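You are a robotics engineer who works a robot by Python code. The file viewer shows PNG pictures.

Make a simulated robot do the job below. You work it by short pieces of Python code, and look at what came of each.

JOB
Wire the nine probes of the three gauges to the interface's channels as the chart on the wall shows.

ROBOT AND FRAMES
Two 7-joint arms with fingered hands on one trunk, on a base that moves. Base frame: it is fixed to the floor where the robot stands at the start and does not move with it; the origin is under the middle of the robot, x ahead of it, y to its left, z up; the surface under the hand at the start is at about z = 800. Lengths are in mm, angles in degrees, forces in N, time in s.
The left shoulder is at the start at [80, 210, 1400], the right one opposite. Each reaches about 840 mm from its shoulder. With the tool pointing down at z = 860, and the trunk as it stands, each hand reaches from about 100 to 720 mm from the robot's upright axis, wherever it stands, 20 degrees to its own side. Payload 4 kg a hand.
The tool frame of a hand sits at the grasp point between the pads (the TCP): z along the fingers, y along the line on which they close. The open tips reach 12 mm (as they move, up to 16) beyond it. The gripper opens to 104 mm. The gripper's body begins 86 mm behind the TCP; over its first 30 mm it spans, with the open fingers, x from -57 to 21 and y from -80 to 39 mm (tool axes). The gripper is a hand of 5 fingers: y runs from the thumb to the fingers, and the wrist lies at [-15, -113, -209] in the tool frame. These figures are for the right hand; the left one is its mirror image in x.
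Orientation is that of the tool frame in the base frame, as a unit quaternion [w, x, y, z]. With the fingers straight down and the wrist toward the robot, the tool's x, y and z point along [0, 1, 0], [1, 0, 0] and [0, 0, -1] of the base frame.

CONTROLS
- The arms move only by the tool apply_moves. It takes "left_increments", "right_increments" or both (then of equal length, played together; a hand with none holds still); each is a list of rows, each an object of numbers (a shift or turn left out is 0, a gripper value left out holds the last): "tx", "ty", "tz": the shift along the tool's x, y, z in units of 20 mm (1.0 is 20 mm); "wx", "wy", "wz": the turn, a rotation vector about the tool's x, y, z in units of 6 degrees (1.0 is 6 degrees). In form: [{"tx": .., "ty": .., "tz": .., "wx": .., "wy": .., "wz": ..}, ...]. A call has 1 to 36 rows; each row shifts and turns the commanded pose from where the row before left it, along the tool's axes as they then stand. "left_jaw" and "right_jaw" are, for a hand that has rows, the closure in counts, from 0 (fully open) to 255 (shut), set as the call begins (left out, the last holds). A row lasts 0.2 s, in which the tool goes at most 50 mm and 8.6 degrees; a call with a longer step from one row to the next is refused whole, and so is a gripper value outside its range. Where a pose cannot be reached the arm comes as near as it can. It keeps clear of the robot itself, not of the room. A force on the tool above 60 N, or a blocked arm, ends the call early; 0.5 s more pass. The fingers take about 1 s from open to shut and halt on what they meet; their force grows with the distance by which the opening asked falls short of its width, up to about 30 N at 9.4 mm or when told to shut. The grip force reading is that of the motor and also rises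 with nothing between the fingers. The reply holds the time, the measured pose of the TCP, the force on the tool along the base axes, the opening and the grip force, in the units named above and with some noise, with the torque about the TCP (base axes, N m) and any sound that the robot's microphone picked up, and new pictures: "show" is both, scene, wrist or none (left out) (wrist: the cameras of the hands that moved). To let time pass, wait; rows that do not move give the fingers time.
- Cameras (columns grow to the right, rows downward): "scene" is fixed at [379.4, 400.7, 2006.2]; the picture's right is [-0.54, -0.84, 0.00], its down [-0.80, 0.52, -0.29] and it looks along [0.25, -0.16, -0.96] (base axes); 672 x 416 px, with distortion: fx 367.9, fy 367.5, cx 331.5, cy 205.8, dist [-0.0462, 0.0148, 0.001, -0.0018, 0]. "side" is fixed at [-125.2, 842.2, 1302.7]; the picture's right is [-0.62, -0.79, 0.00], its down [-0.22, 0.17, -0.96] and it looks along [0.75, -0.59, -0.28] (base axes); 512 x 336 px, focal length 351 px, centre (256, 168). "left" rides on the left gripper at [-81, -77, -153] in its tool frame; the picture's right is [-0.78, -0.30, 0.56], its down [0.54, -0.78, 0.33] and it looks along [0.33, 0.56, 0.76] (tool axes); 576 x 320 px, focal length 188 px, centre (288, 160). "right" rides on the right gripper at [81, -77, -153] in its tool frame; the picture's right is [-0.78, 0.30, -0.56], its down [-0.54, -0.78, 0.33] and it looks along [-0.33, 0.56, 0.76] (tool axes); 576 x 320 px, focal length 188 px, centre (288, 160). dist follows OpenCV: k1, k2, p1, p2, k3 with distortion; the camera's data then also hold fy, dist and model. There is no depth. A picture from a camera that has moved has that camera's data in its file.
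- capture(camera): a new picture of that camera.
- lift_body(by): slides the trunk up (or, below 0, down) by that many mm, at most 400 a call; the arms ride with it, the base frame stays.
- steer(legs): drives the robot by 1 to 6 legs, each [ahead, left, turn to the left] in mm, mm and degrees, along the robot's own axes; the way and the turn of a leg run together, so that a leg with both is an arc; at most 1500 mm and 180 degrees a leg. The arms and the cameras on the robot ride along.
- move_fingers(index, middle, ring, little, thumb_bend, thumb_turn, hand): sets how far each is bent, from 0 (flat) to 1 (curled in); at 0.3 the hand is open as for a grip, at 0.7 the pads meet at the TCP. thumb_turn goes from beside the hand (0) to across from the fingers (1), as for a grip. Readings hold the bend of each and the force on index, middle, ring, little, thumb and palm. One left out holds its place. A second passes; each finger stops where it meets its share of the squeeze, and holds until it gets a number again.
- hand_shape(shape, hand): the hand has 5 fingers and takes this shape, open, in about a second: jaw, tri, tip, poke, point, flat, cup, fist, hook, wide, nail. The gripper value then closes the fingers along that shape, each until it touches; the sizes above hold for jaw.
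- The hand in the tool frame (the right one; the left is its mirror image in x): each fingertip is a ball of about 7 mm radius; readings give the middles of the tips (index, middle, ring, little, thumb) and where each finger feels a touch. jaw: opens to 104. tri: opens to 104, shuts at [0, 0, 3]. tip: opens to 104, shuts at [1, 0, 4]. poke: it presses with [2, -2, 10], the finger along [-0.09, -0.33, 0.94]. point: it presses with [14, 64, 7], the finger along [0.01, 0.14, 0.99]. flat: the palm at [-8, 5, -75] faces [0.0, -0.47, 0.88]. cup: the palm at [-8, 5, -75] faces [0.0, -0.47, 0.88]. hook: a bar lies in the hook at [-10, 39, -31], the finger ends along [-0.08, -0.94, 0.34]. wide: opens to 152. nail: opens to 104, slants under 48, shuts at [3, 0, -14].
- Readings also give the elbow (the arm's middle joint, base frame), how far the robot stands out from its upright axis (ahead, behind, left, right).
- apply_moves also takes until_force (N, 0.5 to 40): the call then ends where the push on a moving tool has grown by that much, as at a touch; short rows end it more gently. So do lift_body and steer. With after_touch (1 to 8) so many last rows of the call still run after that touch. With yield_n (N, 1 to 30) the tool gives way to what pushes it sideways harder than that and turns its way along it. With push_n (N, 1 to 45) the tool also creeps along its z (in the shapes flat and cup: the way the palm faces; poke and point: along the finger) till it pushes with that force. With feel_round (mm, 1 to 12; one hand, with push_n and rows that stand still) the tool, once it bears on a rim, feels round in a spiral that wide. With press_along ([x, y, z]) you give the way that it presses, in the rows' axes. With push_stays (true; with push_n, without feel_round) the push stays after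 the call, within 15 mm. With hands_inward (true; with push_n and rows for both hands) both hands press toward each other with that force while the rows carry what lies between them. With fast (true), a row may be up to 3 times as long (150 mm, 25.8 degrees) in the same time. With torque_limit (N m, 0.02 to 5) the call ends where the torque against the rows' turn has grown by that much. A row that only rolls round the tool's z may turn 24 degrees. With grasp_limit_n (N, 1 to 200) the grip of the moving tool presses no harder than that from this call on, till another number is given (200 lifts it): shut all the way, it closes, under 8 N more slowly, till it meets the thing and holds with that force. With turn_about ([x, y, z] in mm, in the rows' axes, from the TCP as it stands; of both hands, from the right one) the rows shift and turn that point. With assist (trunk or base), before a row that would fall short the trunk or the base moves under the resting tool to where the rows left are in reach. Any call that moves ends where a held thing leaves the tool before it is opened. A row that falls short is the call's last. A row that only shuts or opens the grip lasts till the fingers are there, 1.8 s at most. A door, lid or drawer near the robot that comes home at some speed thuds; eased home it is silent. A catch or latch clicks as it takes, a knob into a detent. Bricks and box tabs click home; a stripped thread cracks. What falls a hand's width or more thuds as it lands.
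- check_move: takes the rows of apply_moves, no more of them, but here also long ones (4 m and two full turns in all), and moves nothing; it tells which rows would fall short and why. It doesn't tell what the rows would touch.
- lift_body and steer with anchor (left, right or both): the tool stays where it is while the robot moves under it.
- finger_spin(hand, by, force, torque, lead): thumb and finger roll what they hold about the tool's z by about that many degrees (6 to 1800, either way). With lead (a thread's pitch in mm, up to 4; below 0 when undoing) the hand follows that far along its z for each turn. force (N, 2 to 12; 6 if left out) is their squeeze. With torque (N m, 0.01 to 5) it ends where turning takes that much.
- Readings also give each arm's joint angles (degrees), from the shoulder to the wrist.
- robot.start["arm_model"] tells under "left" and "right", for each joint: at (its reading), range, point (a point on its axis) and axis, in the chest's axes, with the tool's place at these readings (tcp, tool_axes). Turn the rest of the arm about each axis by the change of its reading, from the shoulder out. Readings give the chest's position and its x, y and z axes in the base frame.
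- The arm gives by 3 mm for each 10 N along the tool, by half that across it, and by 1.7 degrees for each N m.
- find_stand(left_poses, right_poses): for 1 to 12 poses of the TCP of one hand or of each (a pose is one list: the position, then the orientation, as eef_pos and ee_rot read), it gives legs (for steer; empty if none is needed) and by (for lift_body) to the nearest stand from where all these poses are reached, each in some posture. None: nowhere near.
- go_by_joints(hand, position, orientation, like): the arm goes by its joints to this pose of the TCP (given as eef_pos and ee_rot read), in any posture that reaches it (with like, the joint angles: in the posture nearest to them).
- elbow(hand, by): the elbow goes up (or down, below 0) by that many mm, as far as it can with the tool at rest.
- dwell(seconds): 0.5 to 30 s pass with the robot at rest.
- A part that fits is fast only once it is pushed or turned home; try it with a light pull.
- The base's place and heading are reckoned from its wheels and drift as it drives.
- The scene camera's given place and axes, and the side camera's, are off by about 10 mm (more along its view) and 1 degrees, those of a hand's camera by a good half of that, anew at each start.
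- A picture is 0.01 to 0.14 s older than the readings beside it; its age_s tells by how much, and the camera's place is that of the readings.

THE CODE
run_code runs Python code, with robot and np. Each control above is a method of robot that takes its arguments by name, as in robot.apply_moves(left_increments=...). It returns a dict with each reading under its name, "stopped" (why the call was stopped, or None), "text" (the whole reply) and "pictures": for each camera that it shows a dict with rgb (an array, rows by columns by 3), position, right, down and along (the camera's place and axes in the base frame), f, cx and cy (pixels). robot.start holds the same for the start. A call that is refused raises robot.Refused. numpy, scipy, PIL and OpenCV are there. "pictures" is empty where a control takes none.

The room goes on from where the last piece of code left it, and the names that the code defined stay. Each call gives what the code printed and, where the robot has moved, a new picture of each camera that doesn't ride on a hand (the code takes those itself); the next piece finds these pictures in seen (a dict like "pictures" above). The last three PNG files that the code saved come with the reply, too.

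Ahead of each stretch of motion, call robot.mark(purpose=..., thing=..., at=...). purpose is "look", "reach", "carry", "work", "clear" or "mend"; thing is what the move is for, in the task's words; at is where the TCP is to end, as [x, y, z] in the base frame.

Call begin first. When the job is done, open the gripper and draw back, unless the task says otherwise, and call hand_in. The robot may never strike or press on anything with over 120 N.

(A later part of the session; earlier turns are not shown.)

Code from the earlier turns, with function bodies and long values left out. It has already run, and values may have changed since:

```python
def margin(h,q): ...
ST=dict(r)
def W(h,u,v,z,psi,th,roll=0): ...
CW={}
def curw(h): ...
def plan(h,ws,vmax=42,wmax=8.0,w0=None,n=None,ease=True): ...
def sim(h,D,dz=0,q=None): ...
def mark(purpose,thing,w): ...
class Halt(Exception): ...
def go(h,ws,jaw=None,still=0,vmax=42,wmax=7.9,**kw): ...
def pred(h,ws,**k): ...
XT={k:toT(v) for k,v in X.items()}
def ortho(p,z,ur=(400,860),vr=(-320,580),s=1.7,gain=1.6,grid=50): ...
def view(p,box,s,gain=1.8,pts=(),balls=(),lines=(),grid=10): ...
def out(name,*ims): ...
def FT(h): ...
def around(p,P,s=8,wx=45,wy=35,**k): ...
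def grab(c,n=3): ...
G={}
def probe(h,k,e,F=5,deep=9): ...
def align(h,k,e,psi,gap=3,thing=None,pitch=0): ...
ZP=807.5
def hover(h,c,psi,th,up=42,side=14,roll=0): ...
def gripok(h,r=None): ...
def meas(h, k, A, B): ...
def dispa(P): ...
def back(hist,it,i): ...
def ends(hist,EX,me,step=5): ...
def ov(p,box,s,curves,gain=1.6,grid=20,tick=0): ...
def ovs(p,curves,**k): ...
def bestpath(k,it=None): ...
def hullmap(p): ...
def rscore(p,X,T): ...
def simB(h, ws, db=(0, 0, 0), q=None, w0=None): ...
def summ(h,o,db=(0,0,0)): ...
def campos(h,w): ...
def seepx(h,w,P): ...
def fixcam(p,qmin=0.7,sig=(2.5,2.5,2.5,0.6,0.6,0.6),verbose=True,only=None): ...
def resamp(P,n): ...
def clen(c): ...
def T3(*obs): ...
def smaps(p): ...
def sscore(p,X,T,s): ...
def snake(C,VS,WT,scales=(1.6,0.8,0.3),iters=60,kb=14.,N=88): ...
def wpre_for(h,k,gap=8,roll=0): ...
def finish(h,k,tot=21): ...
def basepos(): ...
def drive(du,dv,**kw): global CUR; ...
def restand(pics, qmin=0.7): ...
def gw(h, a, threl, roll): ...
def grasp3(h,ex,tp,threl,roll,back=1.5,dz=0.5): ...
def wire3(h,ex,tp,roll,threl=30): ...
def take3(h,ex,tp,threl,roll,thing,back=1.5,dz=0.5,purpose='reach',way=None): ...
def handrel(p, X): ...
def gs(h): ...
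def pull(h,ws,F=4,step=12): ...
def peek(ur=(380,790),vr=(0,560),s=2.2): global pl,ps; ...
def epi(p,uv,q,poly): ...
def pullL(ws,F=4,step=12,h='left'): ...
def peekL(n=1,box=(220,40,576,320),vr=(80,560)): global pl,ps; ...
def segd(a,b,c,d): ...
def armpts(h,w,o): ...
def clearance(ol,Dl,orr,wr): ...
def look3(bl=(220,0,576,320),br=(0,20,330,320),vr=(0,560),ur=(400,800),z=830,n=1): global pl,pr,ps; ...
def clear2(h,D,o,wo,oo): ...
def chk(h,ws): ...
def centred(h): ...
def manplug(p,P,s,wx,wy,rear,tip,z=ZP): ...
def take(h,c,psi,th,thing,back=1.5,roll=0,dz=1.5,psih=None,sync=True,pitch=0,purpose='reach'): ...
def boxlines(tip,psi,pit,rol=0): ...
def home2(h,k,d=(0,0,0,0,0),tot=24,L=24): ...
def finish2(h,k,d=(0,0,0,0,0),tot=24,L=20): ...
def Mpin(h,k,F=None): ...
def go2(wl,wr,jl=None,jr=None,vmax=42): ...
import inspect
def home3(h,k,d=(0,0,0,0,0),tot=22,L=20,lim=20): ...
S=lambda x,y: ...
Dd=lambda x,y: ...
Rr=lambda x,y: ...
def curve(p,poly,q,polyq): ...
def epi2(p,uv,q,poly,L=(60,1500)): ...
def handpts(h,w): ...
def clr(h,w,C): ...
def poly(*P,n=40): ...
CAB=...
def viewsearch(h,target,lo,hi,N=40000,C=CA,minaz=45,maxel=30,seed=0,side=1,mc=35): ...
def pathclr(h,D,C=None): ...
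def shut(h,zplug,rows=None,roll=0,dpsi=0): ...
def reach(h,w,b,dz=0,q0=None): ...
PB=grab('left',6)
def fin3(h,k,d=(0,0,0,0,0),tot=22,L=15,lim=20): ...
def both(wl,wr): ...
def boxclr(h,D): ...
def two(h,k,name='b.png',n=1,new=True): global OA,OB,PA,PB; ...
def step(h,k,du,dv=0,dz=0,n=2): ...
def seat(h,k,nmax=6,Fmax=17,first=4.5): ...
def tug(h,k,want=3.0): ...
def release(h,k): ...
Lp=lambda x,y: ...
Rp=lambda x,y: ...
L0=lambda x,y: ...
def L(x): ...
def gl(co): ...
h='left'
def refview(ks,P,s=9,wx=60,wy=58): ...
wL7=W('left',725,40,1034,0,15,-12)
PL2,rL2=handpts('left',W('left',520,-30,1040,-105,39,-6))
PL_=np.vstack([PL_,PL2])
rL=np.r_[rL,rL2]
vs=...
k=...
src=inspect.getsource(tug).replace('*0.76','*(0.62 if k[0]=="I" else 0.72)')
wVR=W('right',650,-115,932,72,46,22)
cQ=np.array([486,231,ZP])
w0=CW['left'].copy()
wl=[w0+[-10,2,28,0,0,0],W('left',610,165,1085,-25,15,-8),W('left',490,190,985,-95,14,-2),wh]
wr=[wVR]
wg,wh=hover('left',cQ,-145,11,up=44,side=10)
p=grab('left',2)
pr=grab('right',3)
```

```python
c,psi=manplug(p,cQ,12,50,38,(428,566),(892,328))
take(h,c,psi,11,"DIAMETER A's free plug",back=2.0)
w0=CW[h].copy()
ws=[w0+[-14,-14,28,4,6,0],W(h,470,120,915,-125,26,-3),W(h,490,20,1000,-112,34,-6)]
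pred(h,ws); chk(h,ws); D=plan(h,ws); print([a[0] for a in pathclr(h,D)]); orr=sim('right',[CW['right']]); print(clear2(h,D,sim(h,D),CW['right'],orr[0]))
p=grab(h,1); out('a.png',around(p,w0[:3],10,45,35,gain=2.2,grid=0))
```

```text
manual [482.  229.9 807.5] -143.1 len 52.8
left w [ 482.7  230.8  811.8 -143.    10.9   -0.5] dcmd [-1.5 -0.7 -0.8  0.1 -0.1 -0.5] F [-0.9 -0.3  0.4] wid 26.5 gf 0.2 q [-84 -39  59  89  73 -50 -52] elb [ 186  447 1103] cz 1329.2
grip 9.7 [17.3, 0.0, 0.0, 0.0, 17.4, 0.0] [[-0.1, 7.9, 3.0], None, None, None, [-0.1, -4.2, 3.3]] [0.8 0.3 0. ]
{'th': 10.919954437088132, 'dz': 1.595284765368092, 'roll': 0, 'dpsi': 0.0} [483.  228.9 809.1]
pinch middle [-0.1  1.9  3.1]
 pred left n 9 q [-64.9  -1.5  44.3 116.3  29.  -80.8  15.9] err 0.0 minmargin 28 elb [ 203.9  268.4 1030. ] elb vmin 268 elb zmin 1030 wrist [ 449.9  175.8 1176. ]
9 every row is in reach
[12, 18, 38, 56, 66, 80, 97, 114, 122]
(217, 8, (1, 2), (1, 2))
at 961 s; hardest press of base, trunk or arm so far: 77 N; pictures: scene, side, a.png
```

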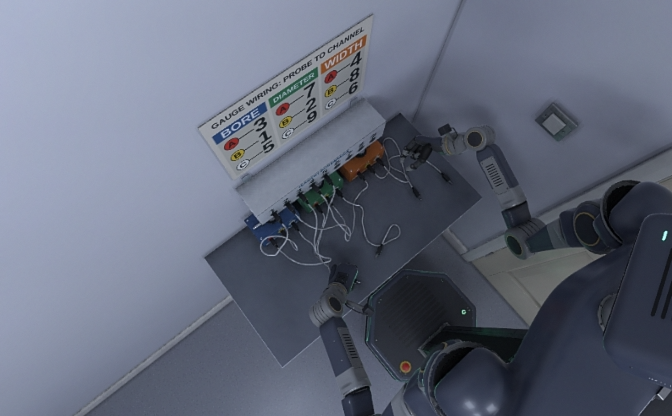

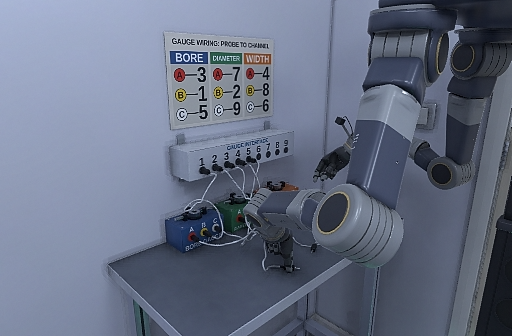

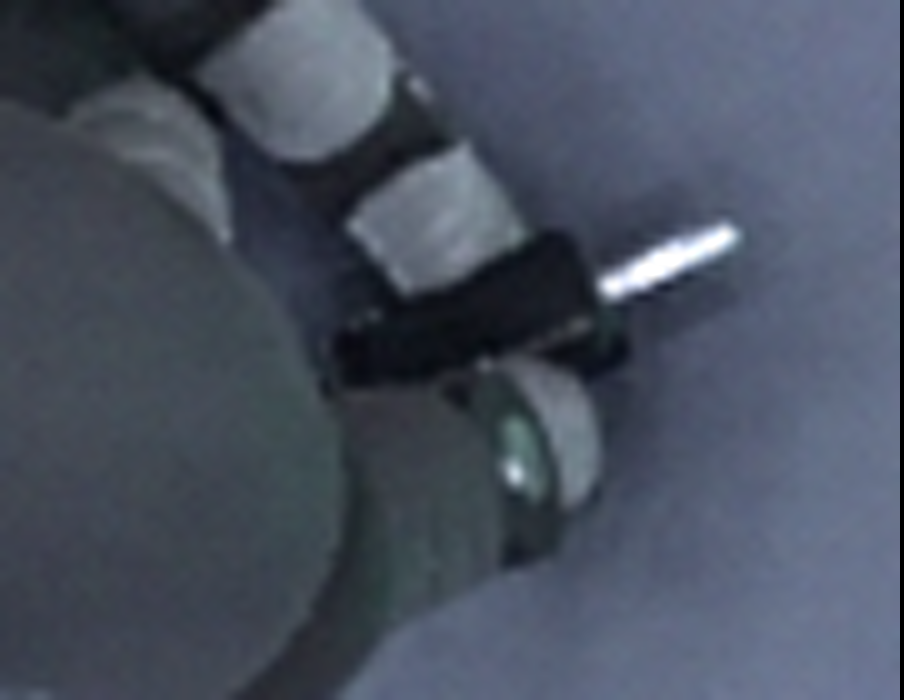

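```python
G[h]['back']=0.5
mark('carry',"DIAMETER A's free plug to channel 7",wpre_for(h,'I7',11,-12))
go(h,[ws[0],ws[1]]); r=pullL([ws[2]],F=3,step=14,h=h)
pr=grab('right',2); ps=grab('scene',3); out('b.png',view(pr,(0,100,330,320),4,gain=1.6)); out('c.png',ortho(ps,880,ur=(420,800),vr=(-100,400),s=2.4))
p=grab(h,1); out('a.png',around(p,curw(h)[:3],10,45,35,gain=2.2,grid=0))
```

```text
left w [ 470.4  118.7  915.5 -124.8   25.9   -3.1] dcmd [ 0.4 -1.3  0.5  0.2 -0.1 -0.1] F [0.1 0.5 0.6] wid 9.7 gf 20.4 q [-84 -33  58 110  55 -58  -3] elb [ 190  425 1083] cz 1329.6
left w [ 490.6   18.2  999.2 -112.    33.8   -6.1] dcmd [ 0.6 -1.8 -0.8  0.  -0.2 -0.1] F [ 0.6 -0.5 -0.1] wid 9.7 gf 20.2 q [-87  -2  65 116  29 -80  18] elb [ 208  273 1030] cz 1328.9
[18.9, 0.0, 0.1, 0.1, 18.8, 0.0] [[-0.4, 8.9, 3.4], None, None, None, [0.3, -3.3, 3.0]]
at 968 s; hardest press of base, trunk or arm so far: 77 N; pictures: scene, side, b.png, c.png, a.png
```

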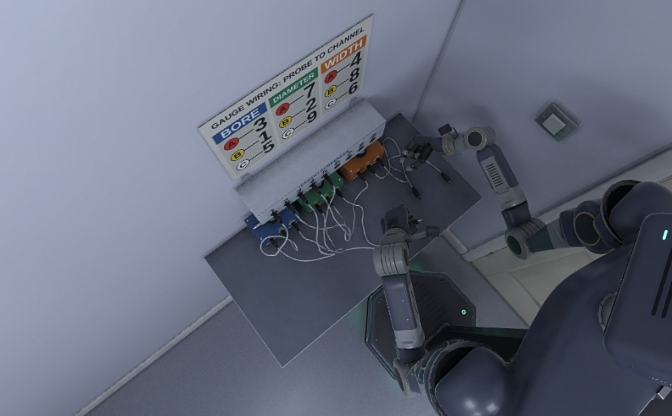

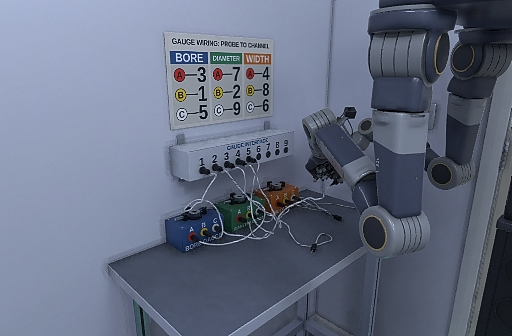

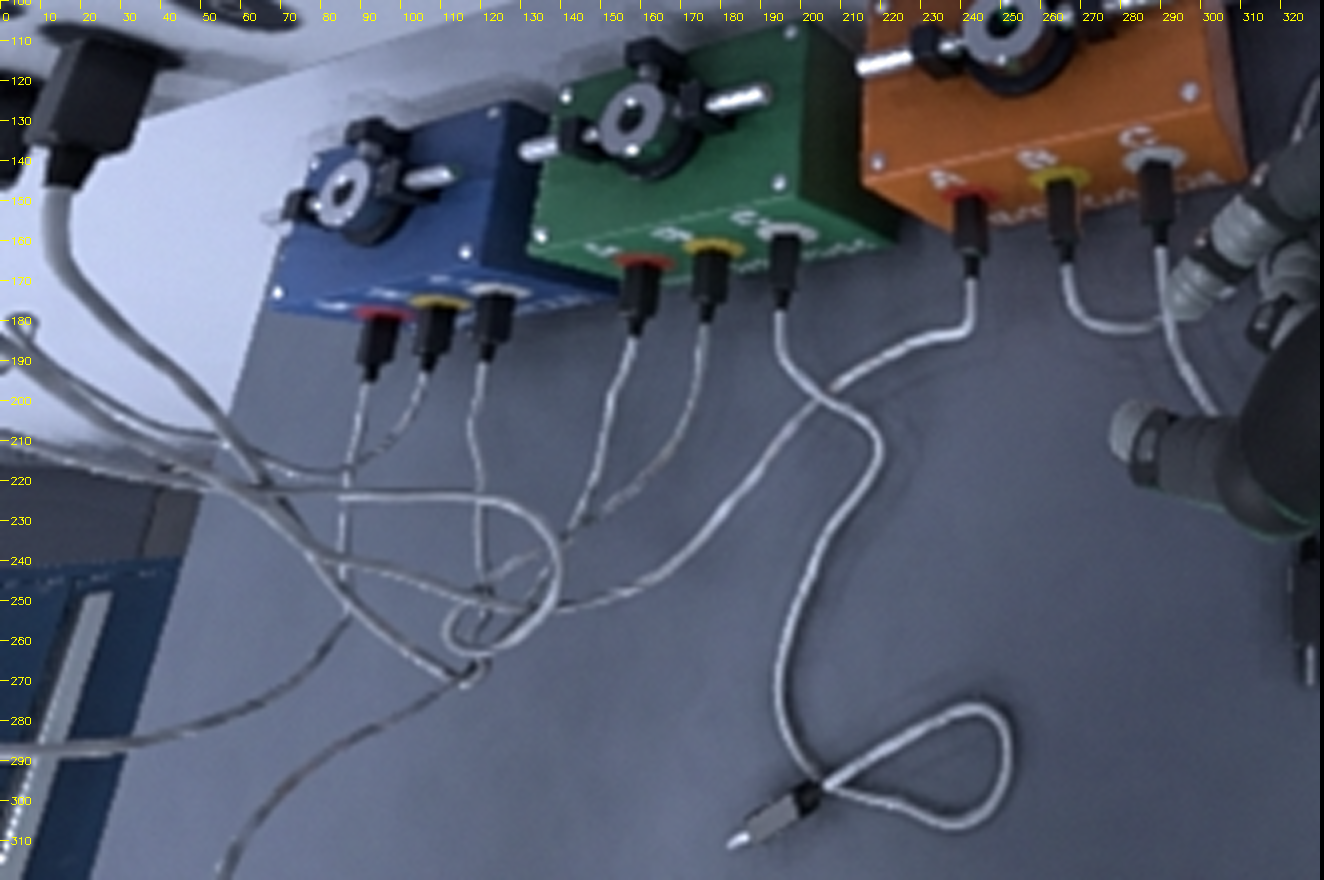

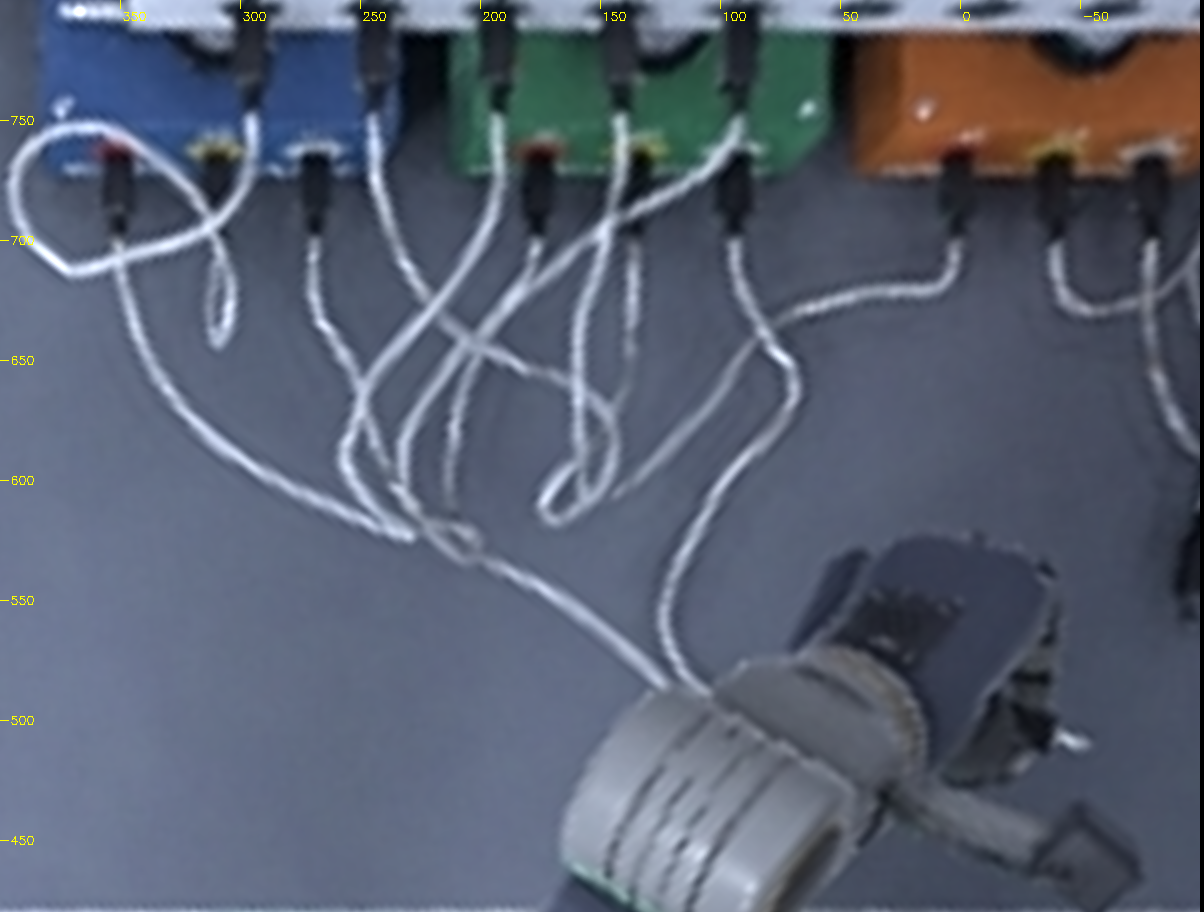

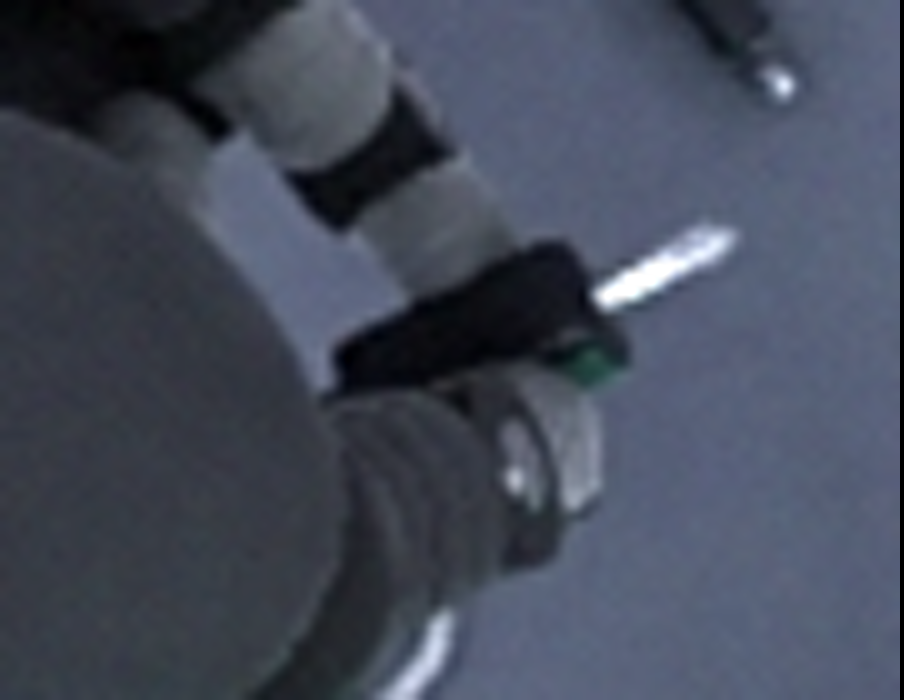

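```python
wp=wpre_for(h,'I7',11,-12); print(wp)
wsa=[W(h,560,-25,1035,-92,36,-8),W(h,622,-48,1062,-72,36,-10)]
wsb=[W(h,660,-8,1050,-35,22,-12),wp+[-14,-4,2,-5,0,0],wp]
D=plan(h,wsa+wsb); o=sim(h,D); print(summ(h,o),clear2(h,D,o,CW['right'],orr[0]),boxclr(h,D)); chk(h,wsa+wsb)
PR_,rR=handpts('right',CW['right']); print([round((np.linalg.norm(handpts(h,w)[0][:,None]-PR_[None],axis=2)-handpts(h,w)[1][:,None]-rR[None]).min()) for w in D])
```

```text
[ 707.3   40.9 1034.5   -0.    10.9  -12. ]
q[-57, 66, 57, 54, -78, -95, 104] err0 m20/19 elb[362, 22, 1197] (126, 5, (1, 2), (1, 3)) [173, 148, 126, 104, 83, 73, 68, 65, 63, 60, 56, 53, 50, 45, 38, 30]
16 every row is in reach
[140, 117, 103, 96, 96, 85, 84, 85, 88, 93, 95, 98, 104, 113, 120, 122]
at 968 s; hardest press of base, trunk or arm so far: 77 N; pictures: scene, side
```

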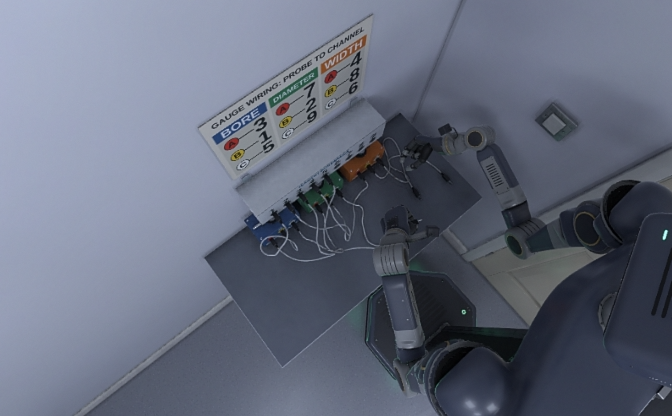

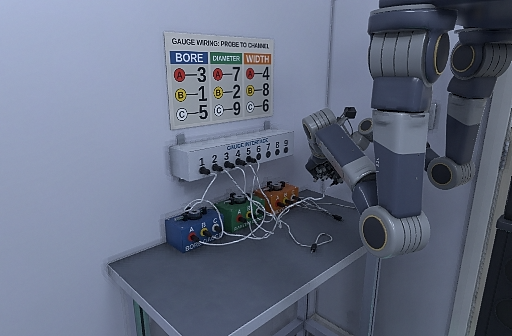

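```python
r=pullL(wsa,F=2.5,step=16,h=h)
if r['stopped'] or not gripok(h): raise Halt('check')
go(h,wsb,vmax=30); print(gripok(h),ST['left_touch'],ST['left_finger forces'])
two(h,'I7'); out('c.png',view(PB,(0,60,330,320),3.6,gain=1.6))
```

```text
left w [ 622.2  -51.9 1060.8  -72.1   35.7   -9.8] dcmd [ 0.2 -3.9 -1.2 -0.1 -0.3  0.2] F [ 0.3  1.1 -0.2] wid 8.4 gf 19.9 q [-79  37  57 101 -24 -78  44] elb [ 245   86 1084] cz 1328.8
[18.5, 0.0, 0.1, 0.1, 18.4, 0.0] [[-1.6, 9.4, 4.5], None, None, None, [-1.3, -3.9, 2.8]]
left w [ 708.    36.8 1033.7   -0.2   11.   -11.6] dcmd [ 0.7 -4.  -0.8 -0.2  0.   0.4] F [-0.3  0.3 -0.8] wid 8.4 gf 19.9 q [-56  64  53  54 -74 -97 105] elb [ 361   29 1191] cz 1329.5
True [[-1.2, 8.3, 4.5], None, None, None, [-0.9, -3.9, 3.2]] [18.5, 0.1, 0.1, 0.1, 18.3, 0.0]
model hole A [667. 205.] B [1286.   20.] touch [-1.2, 8.3, 4.5] [-0.9, -3.9, 3.2] 18.5
at 979 s; hardest press of base, trunk or arm so far: 77 N; pictures: scene, side, b.png, c.png
```

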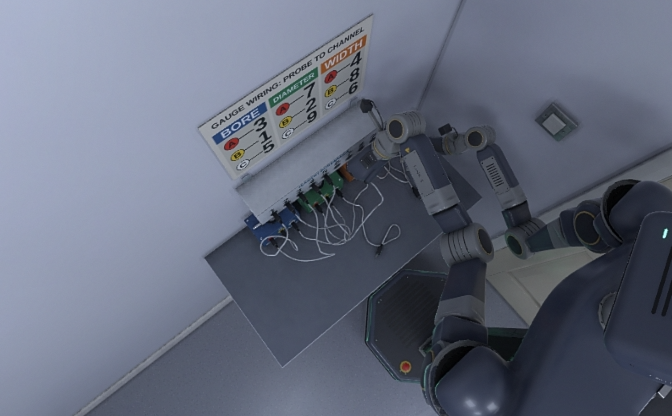

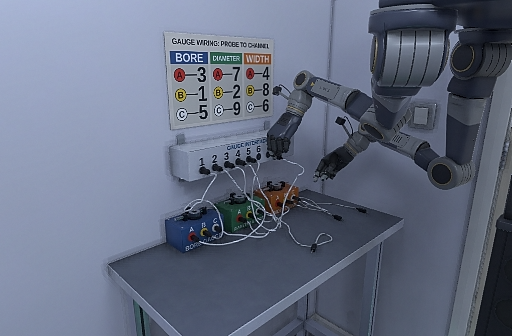

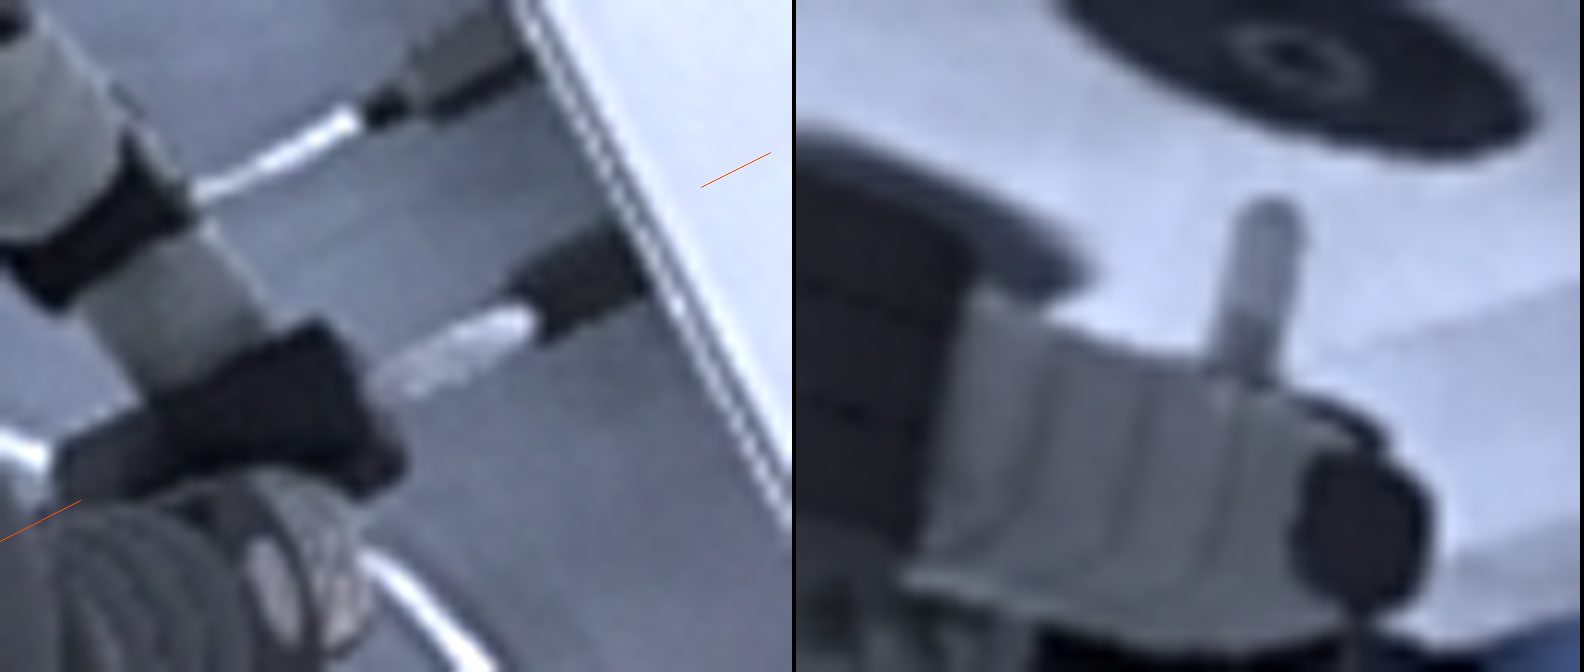

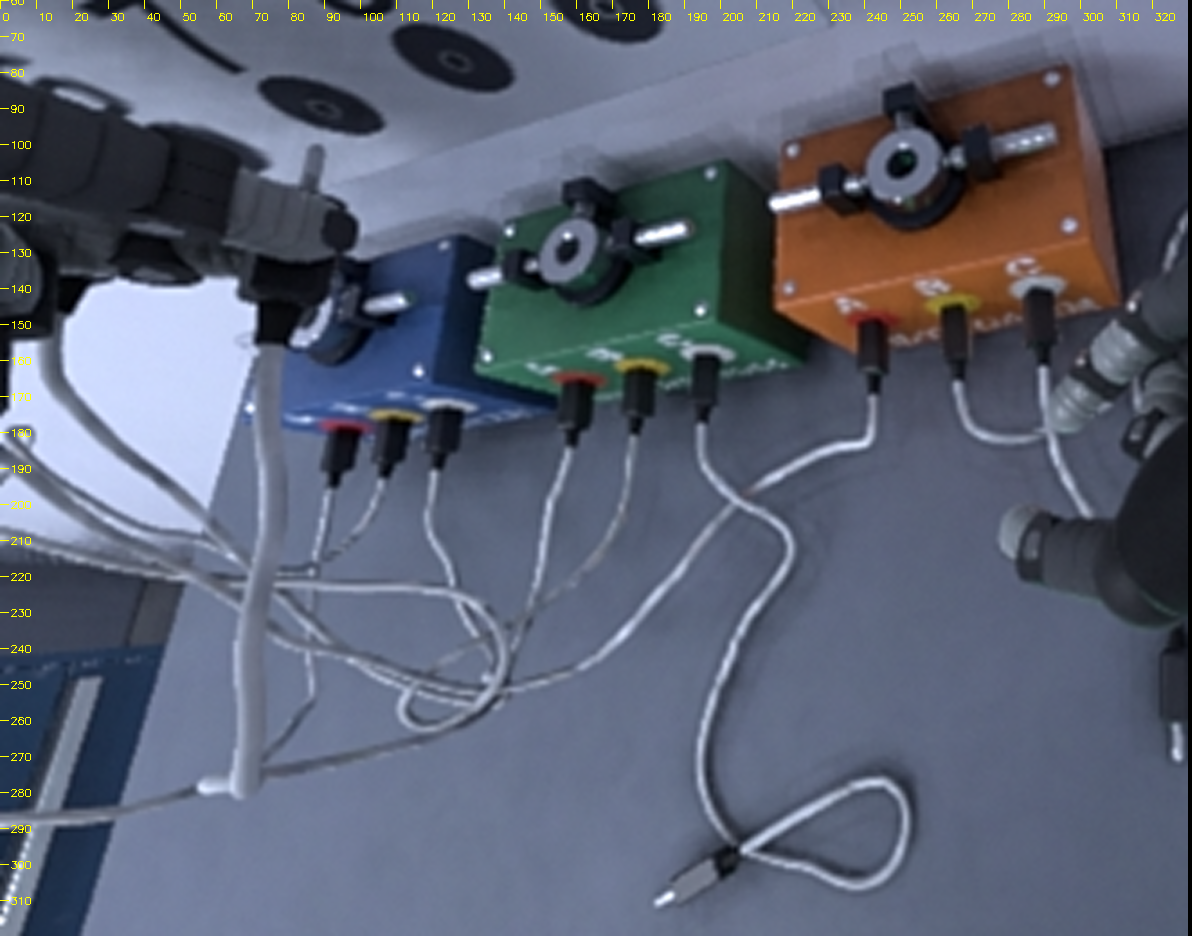

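```python
refview(['I3','I4','I5','I7','DC','WA','WB'],XT['I6']+[-25,10,0],5,110,105)
```

```text
at 979 s; hardest press of base, trunk or arm so far: 77 N; pictures: a.png
```

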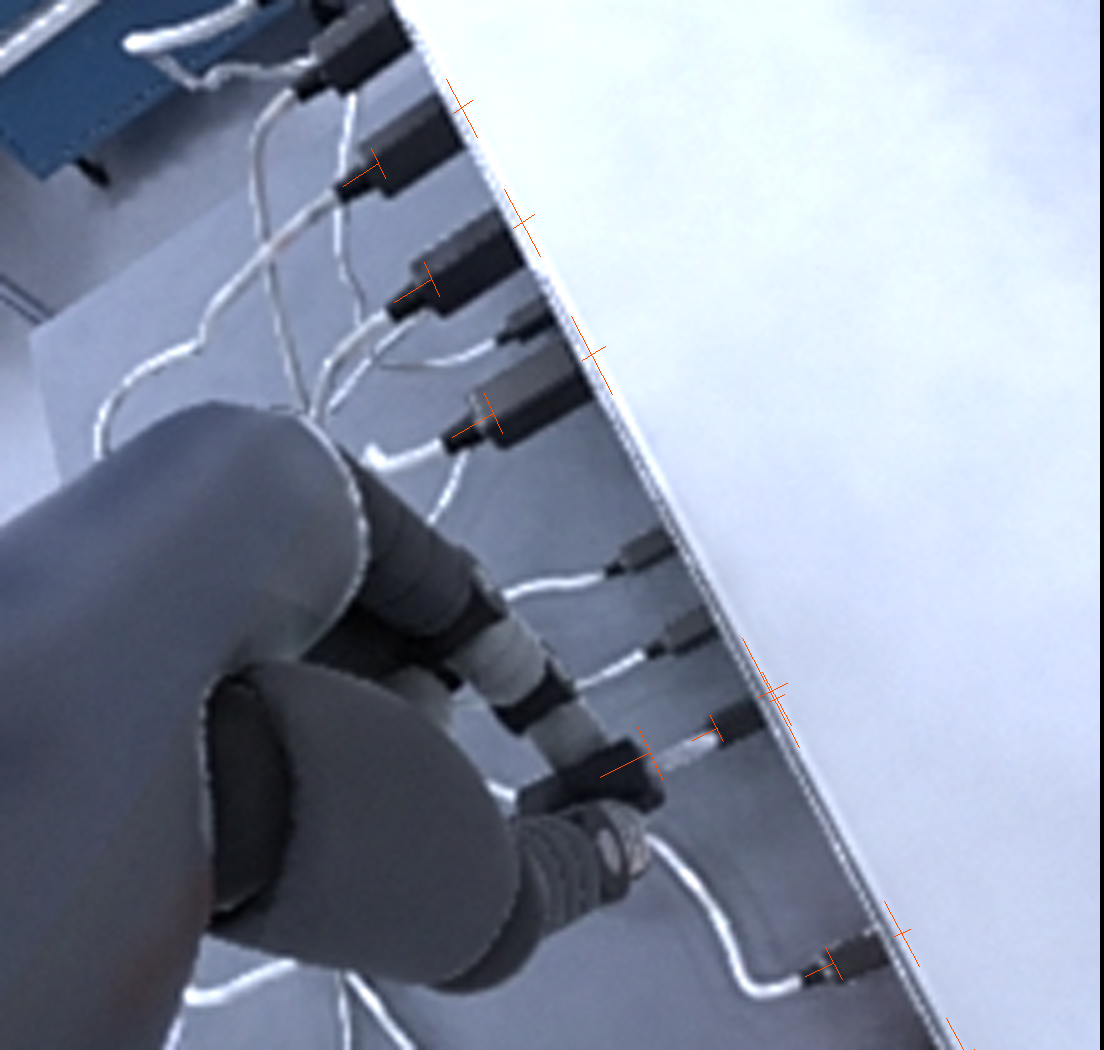

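```python
rb=tuple((np.array([272/3.6,60+345/3.6])-OB)*14+[796,0]); print(rb)
e,psi,pit=meas(h,'I7',[(649,231),(537,318),(37,545)],[(1292,58),(1272,199),rb])
align(h,'I7',e,psi*0.8,2.5,pitch=min(pit*0.7,0.5)); two(h,'I7')
```

```text
(np.float64(1097.7777777777778), np.float64(977.6666666666664))
tip [-11.4  -1.9  -0.1] res [-0.5 -0.1  0.5 -0.4] psi -3.2 pitch 4.1
left w [ 716.2   40.  1033.9    2.6   10.5  -11.9] dcmd [-0.1 -1.6 -0.9  0.   0.   0.1] F [ 0.5  0.4 -0.6] wid 9.6 gf 19.6 q [-54  66  53  50 -75 -98 108] elb [ 375   34 1196] cz 1329.5
model hole A [679. 220.] B [1294.   23.] touch [-1.7, 7.1, 2.9] [-1.6, -5.7, 3.2] 17.9
at 980 s; hardest press of base, trunk or arm so far: 77 N; pictures: scene, side, b.png
```

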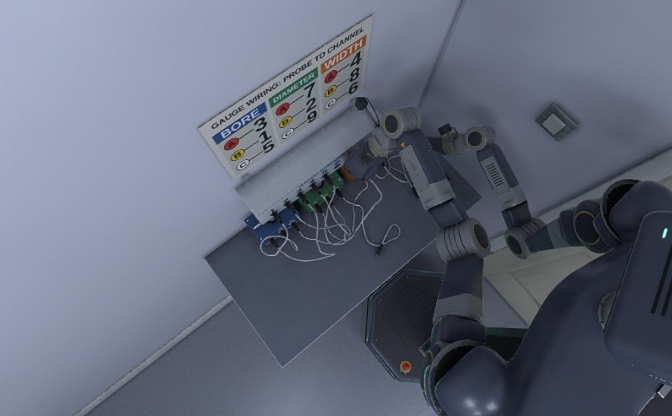

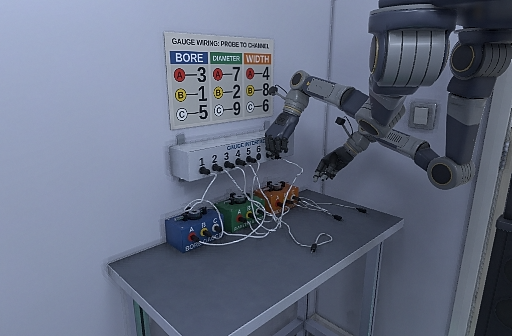

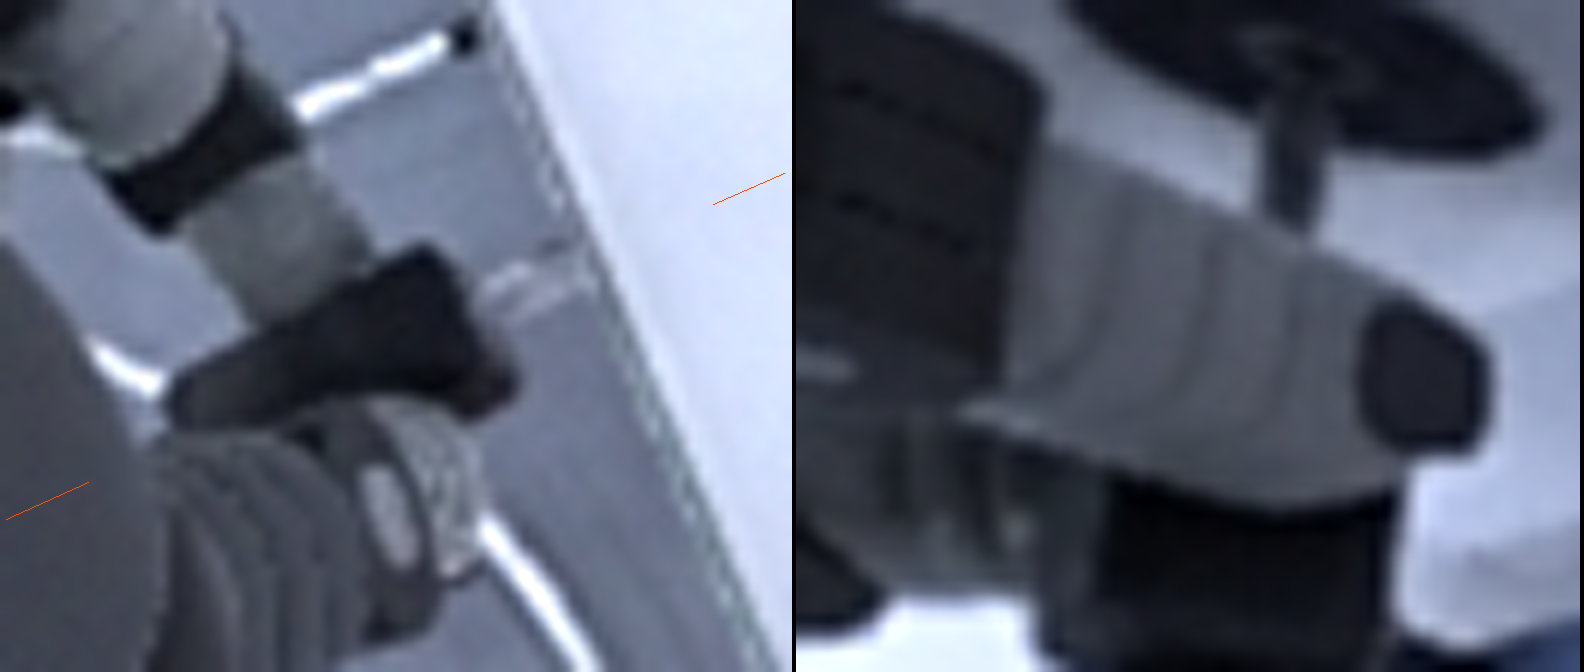

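```python
dep,r=probe(h,'I7',np.array([-2.2,0.5,0]),5,deep=10)
print(ST['left_touch'],Mpin(h,'I7'),FT(h))
if dep<4.5: two(h,'I7'); raise Halt('not in')
ok=seat(h,'I7',first=5.5); print(ok); two(h,'I7')
```

```text
> stopped in row 7 (left hand): the force on the tool changed by as much as was asked; the commanded pose now lies on the row's line, as far along as the tool got
left w [ 723.    38.9 1033.4    2.7   10.2  -11.7] dcmd [0. 0. 0. 0. 0. 0.] F [-2.1  0.5 -0.8] wid 9.0 gf 20.1 q [-52  67  52  46 -75 -97 109] elb [ 383   35 1204] cz 1329.4
probe: tip depth 4.6 stopped 18.3
[[-1.2, 7.5, 3.1], None, None, None, [-0.1, -5.1, 3.2]] [-32. -36. -76.] [-2.1  0.5 -0.8]
  du,dv,dz 5.5 0.8 0.2
left w [ 726.8   39.2 1034.1    2.7   10.1  -11.7] dcmd [-1.7 -0.5  0.5  0.  -0.1  0. ] F [-5.3  0.5 -0.1] wid 8.9 gf 20.1 q [-51  68  52  45 -75 -97 110] elb [ 390   34 1205] cz 1329.5
  step -19.3 F [-5.3  0.5 -0.1] M [-41. -10. -16.] 
   [-1.1, 8.3, 3.2] [-0.5, -5.5, 2.7] 18.4
  du,dv,dz 5.5 -0.5 0.6
left w [ 730.    39.1 1035.7    2.9   10.   -11.8] dcmd [-4.  -0.2  1.5  0.3 -0.3 -0. ] F [-11.1   1.4   0.5] wid 8.5 gf 20.1 q [-50  69  52  43 -75 -97 110] elb [ 393   37 1208] cz 1327.9
  step -16.5 F [-11.1   1.4   0.5] M [  6. -13.  34.] 
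   [0.2, 8.4, 4.0] [0.8, -5.0, 2.4] 18.7
  du,dv,dz 3.0 -1.5 0.1
   > heard: snap
left w [ 734.9   38.9 1035.3    2.9   10.   -11.6] dcmd [-2.1  1.1  0.9  0.3 -0.3  0.1] F [-8.7  3.8  0.3] wid 8.3 gf 20.4 q [-49  69  52  41 -75 -97 111] elb [ 399   38 1211] cz 1327.9
  step -12.1 F [-8.7  3.8  0.3] M [-46.   3. -21.] snap
True
model hole A [663. 234.] B [1290.   30.] touch [0.1, 8.3, 4.0] [1.1, -5.3, 2.6] 20.1
at 985 s; hardest press of base, trunk or arm so far: 77 N; pictures: scene, side, b.png
```

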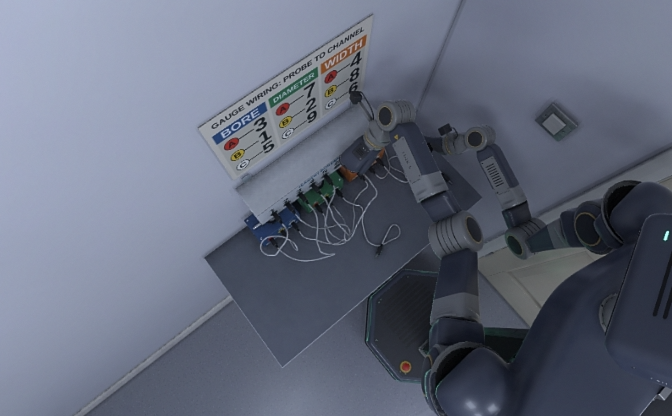

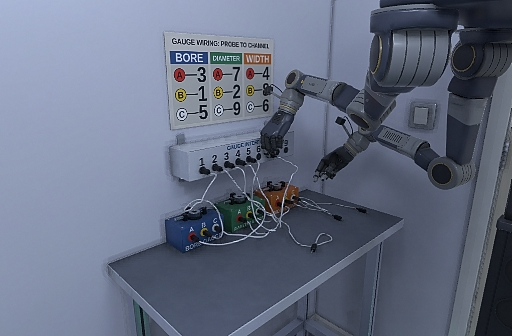

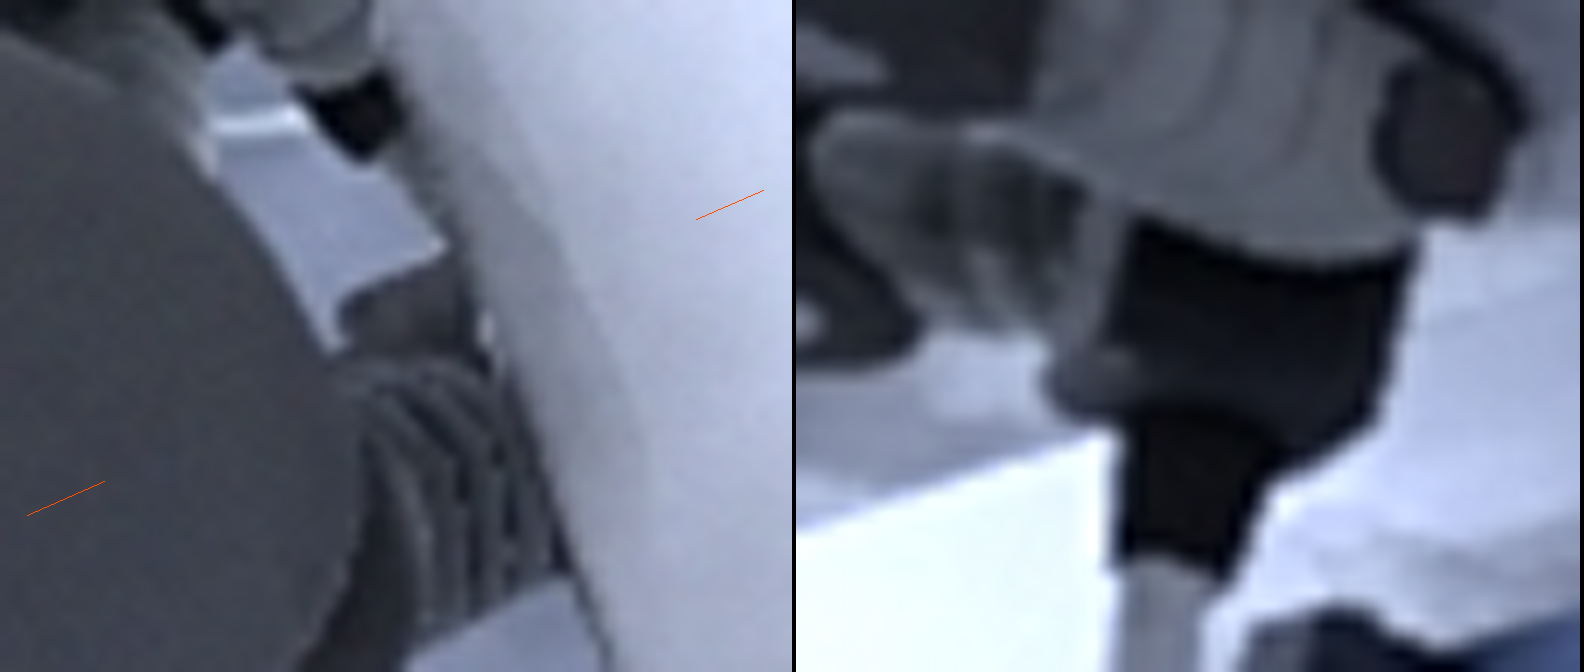

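```python
tug(h,'I7'); release(h,'I7')
ps=grab('scene',4); pd=grab('side',4)
out('a.png',around(ps,np.array([640,60,920]),8,85,65,gain=1.5,grid=0)); out('b.png',around(pd,np.array([640,60,930]),10,70,55,gain=1.5,grid=0))
```

```text
left w [ 732.2   40.2 1034.2    2.5   10.4  -11.7] dcmd [ 2.7  1.2  1.  -0.1  0.1  0. ] F [ 4.5  1.4 -0.3] wid 8.2 gf 19.9 q [-50  68  52  44 -74 -97 110] elb [ 390   36 1205] cz 1329.2
tug 7.5 F [ 4.5  1.4 -0.3] moved -2.7
released 25.1 [ 0.5  0.2 -0.6] None
at 987 s; hardest press of base, trunk or arm so far: 77 N; pictures: scene, side, a.png, b.png
```

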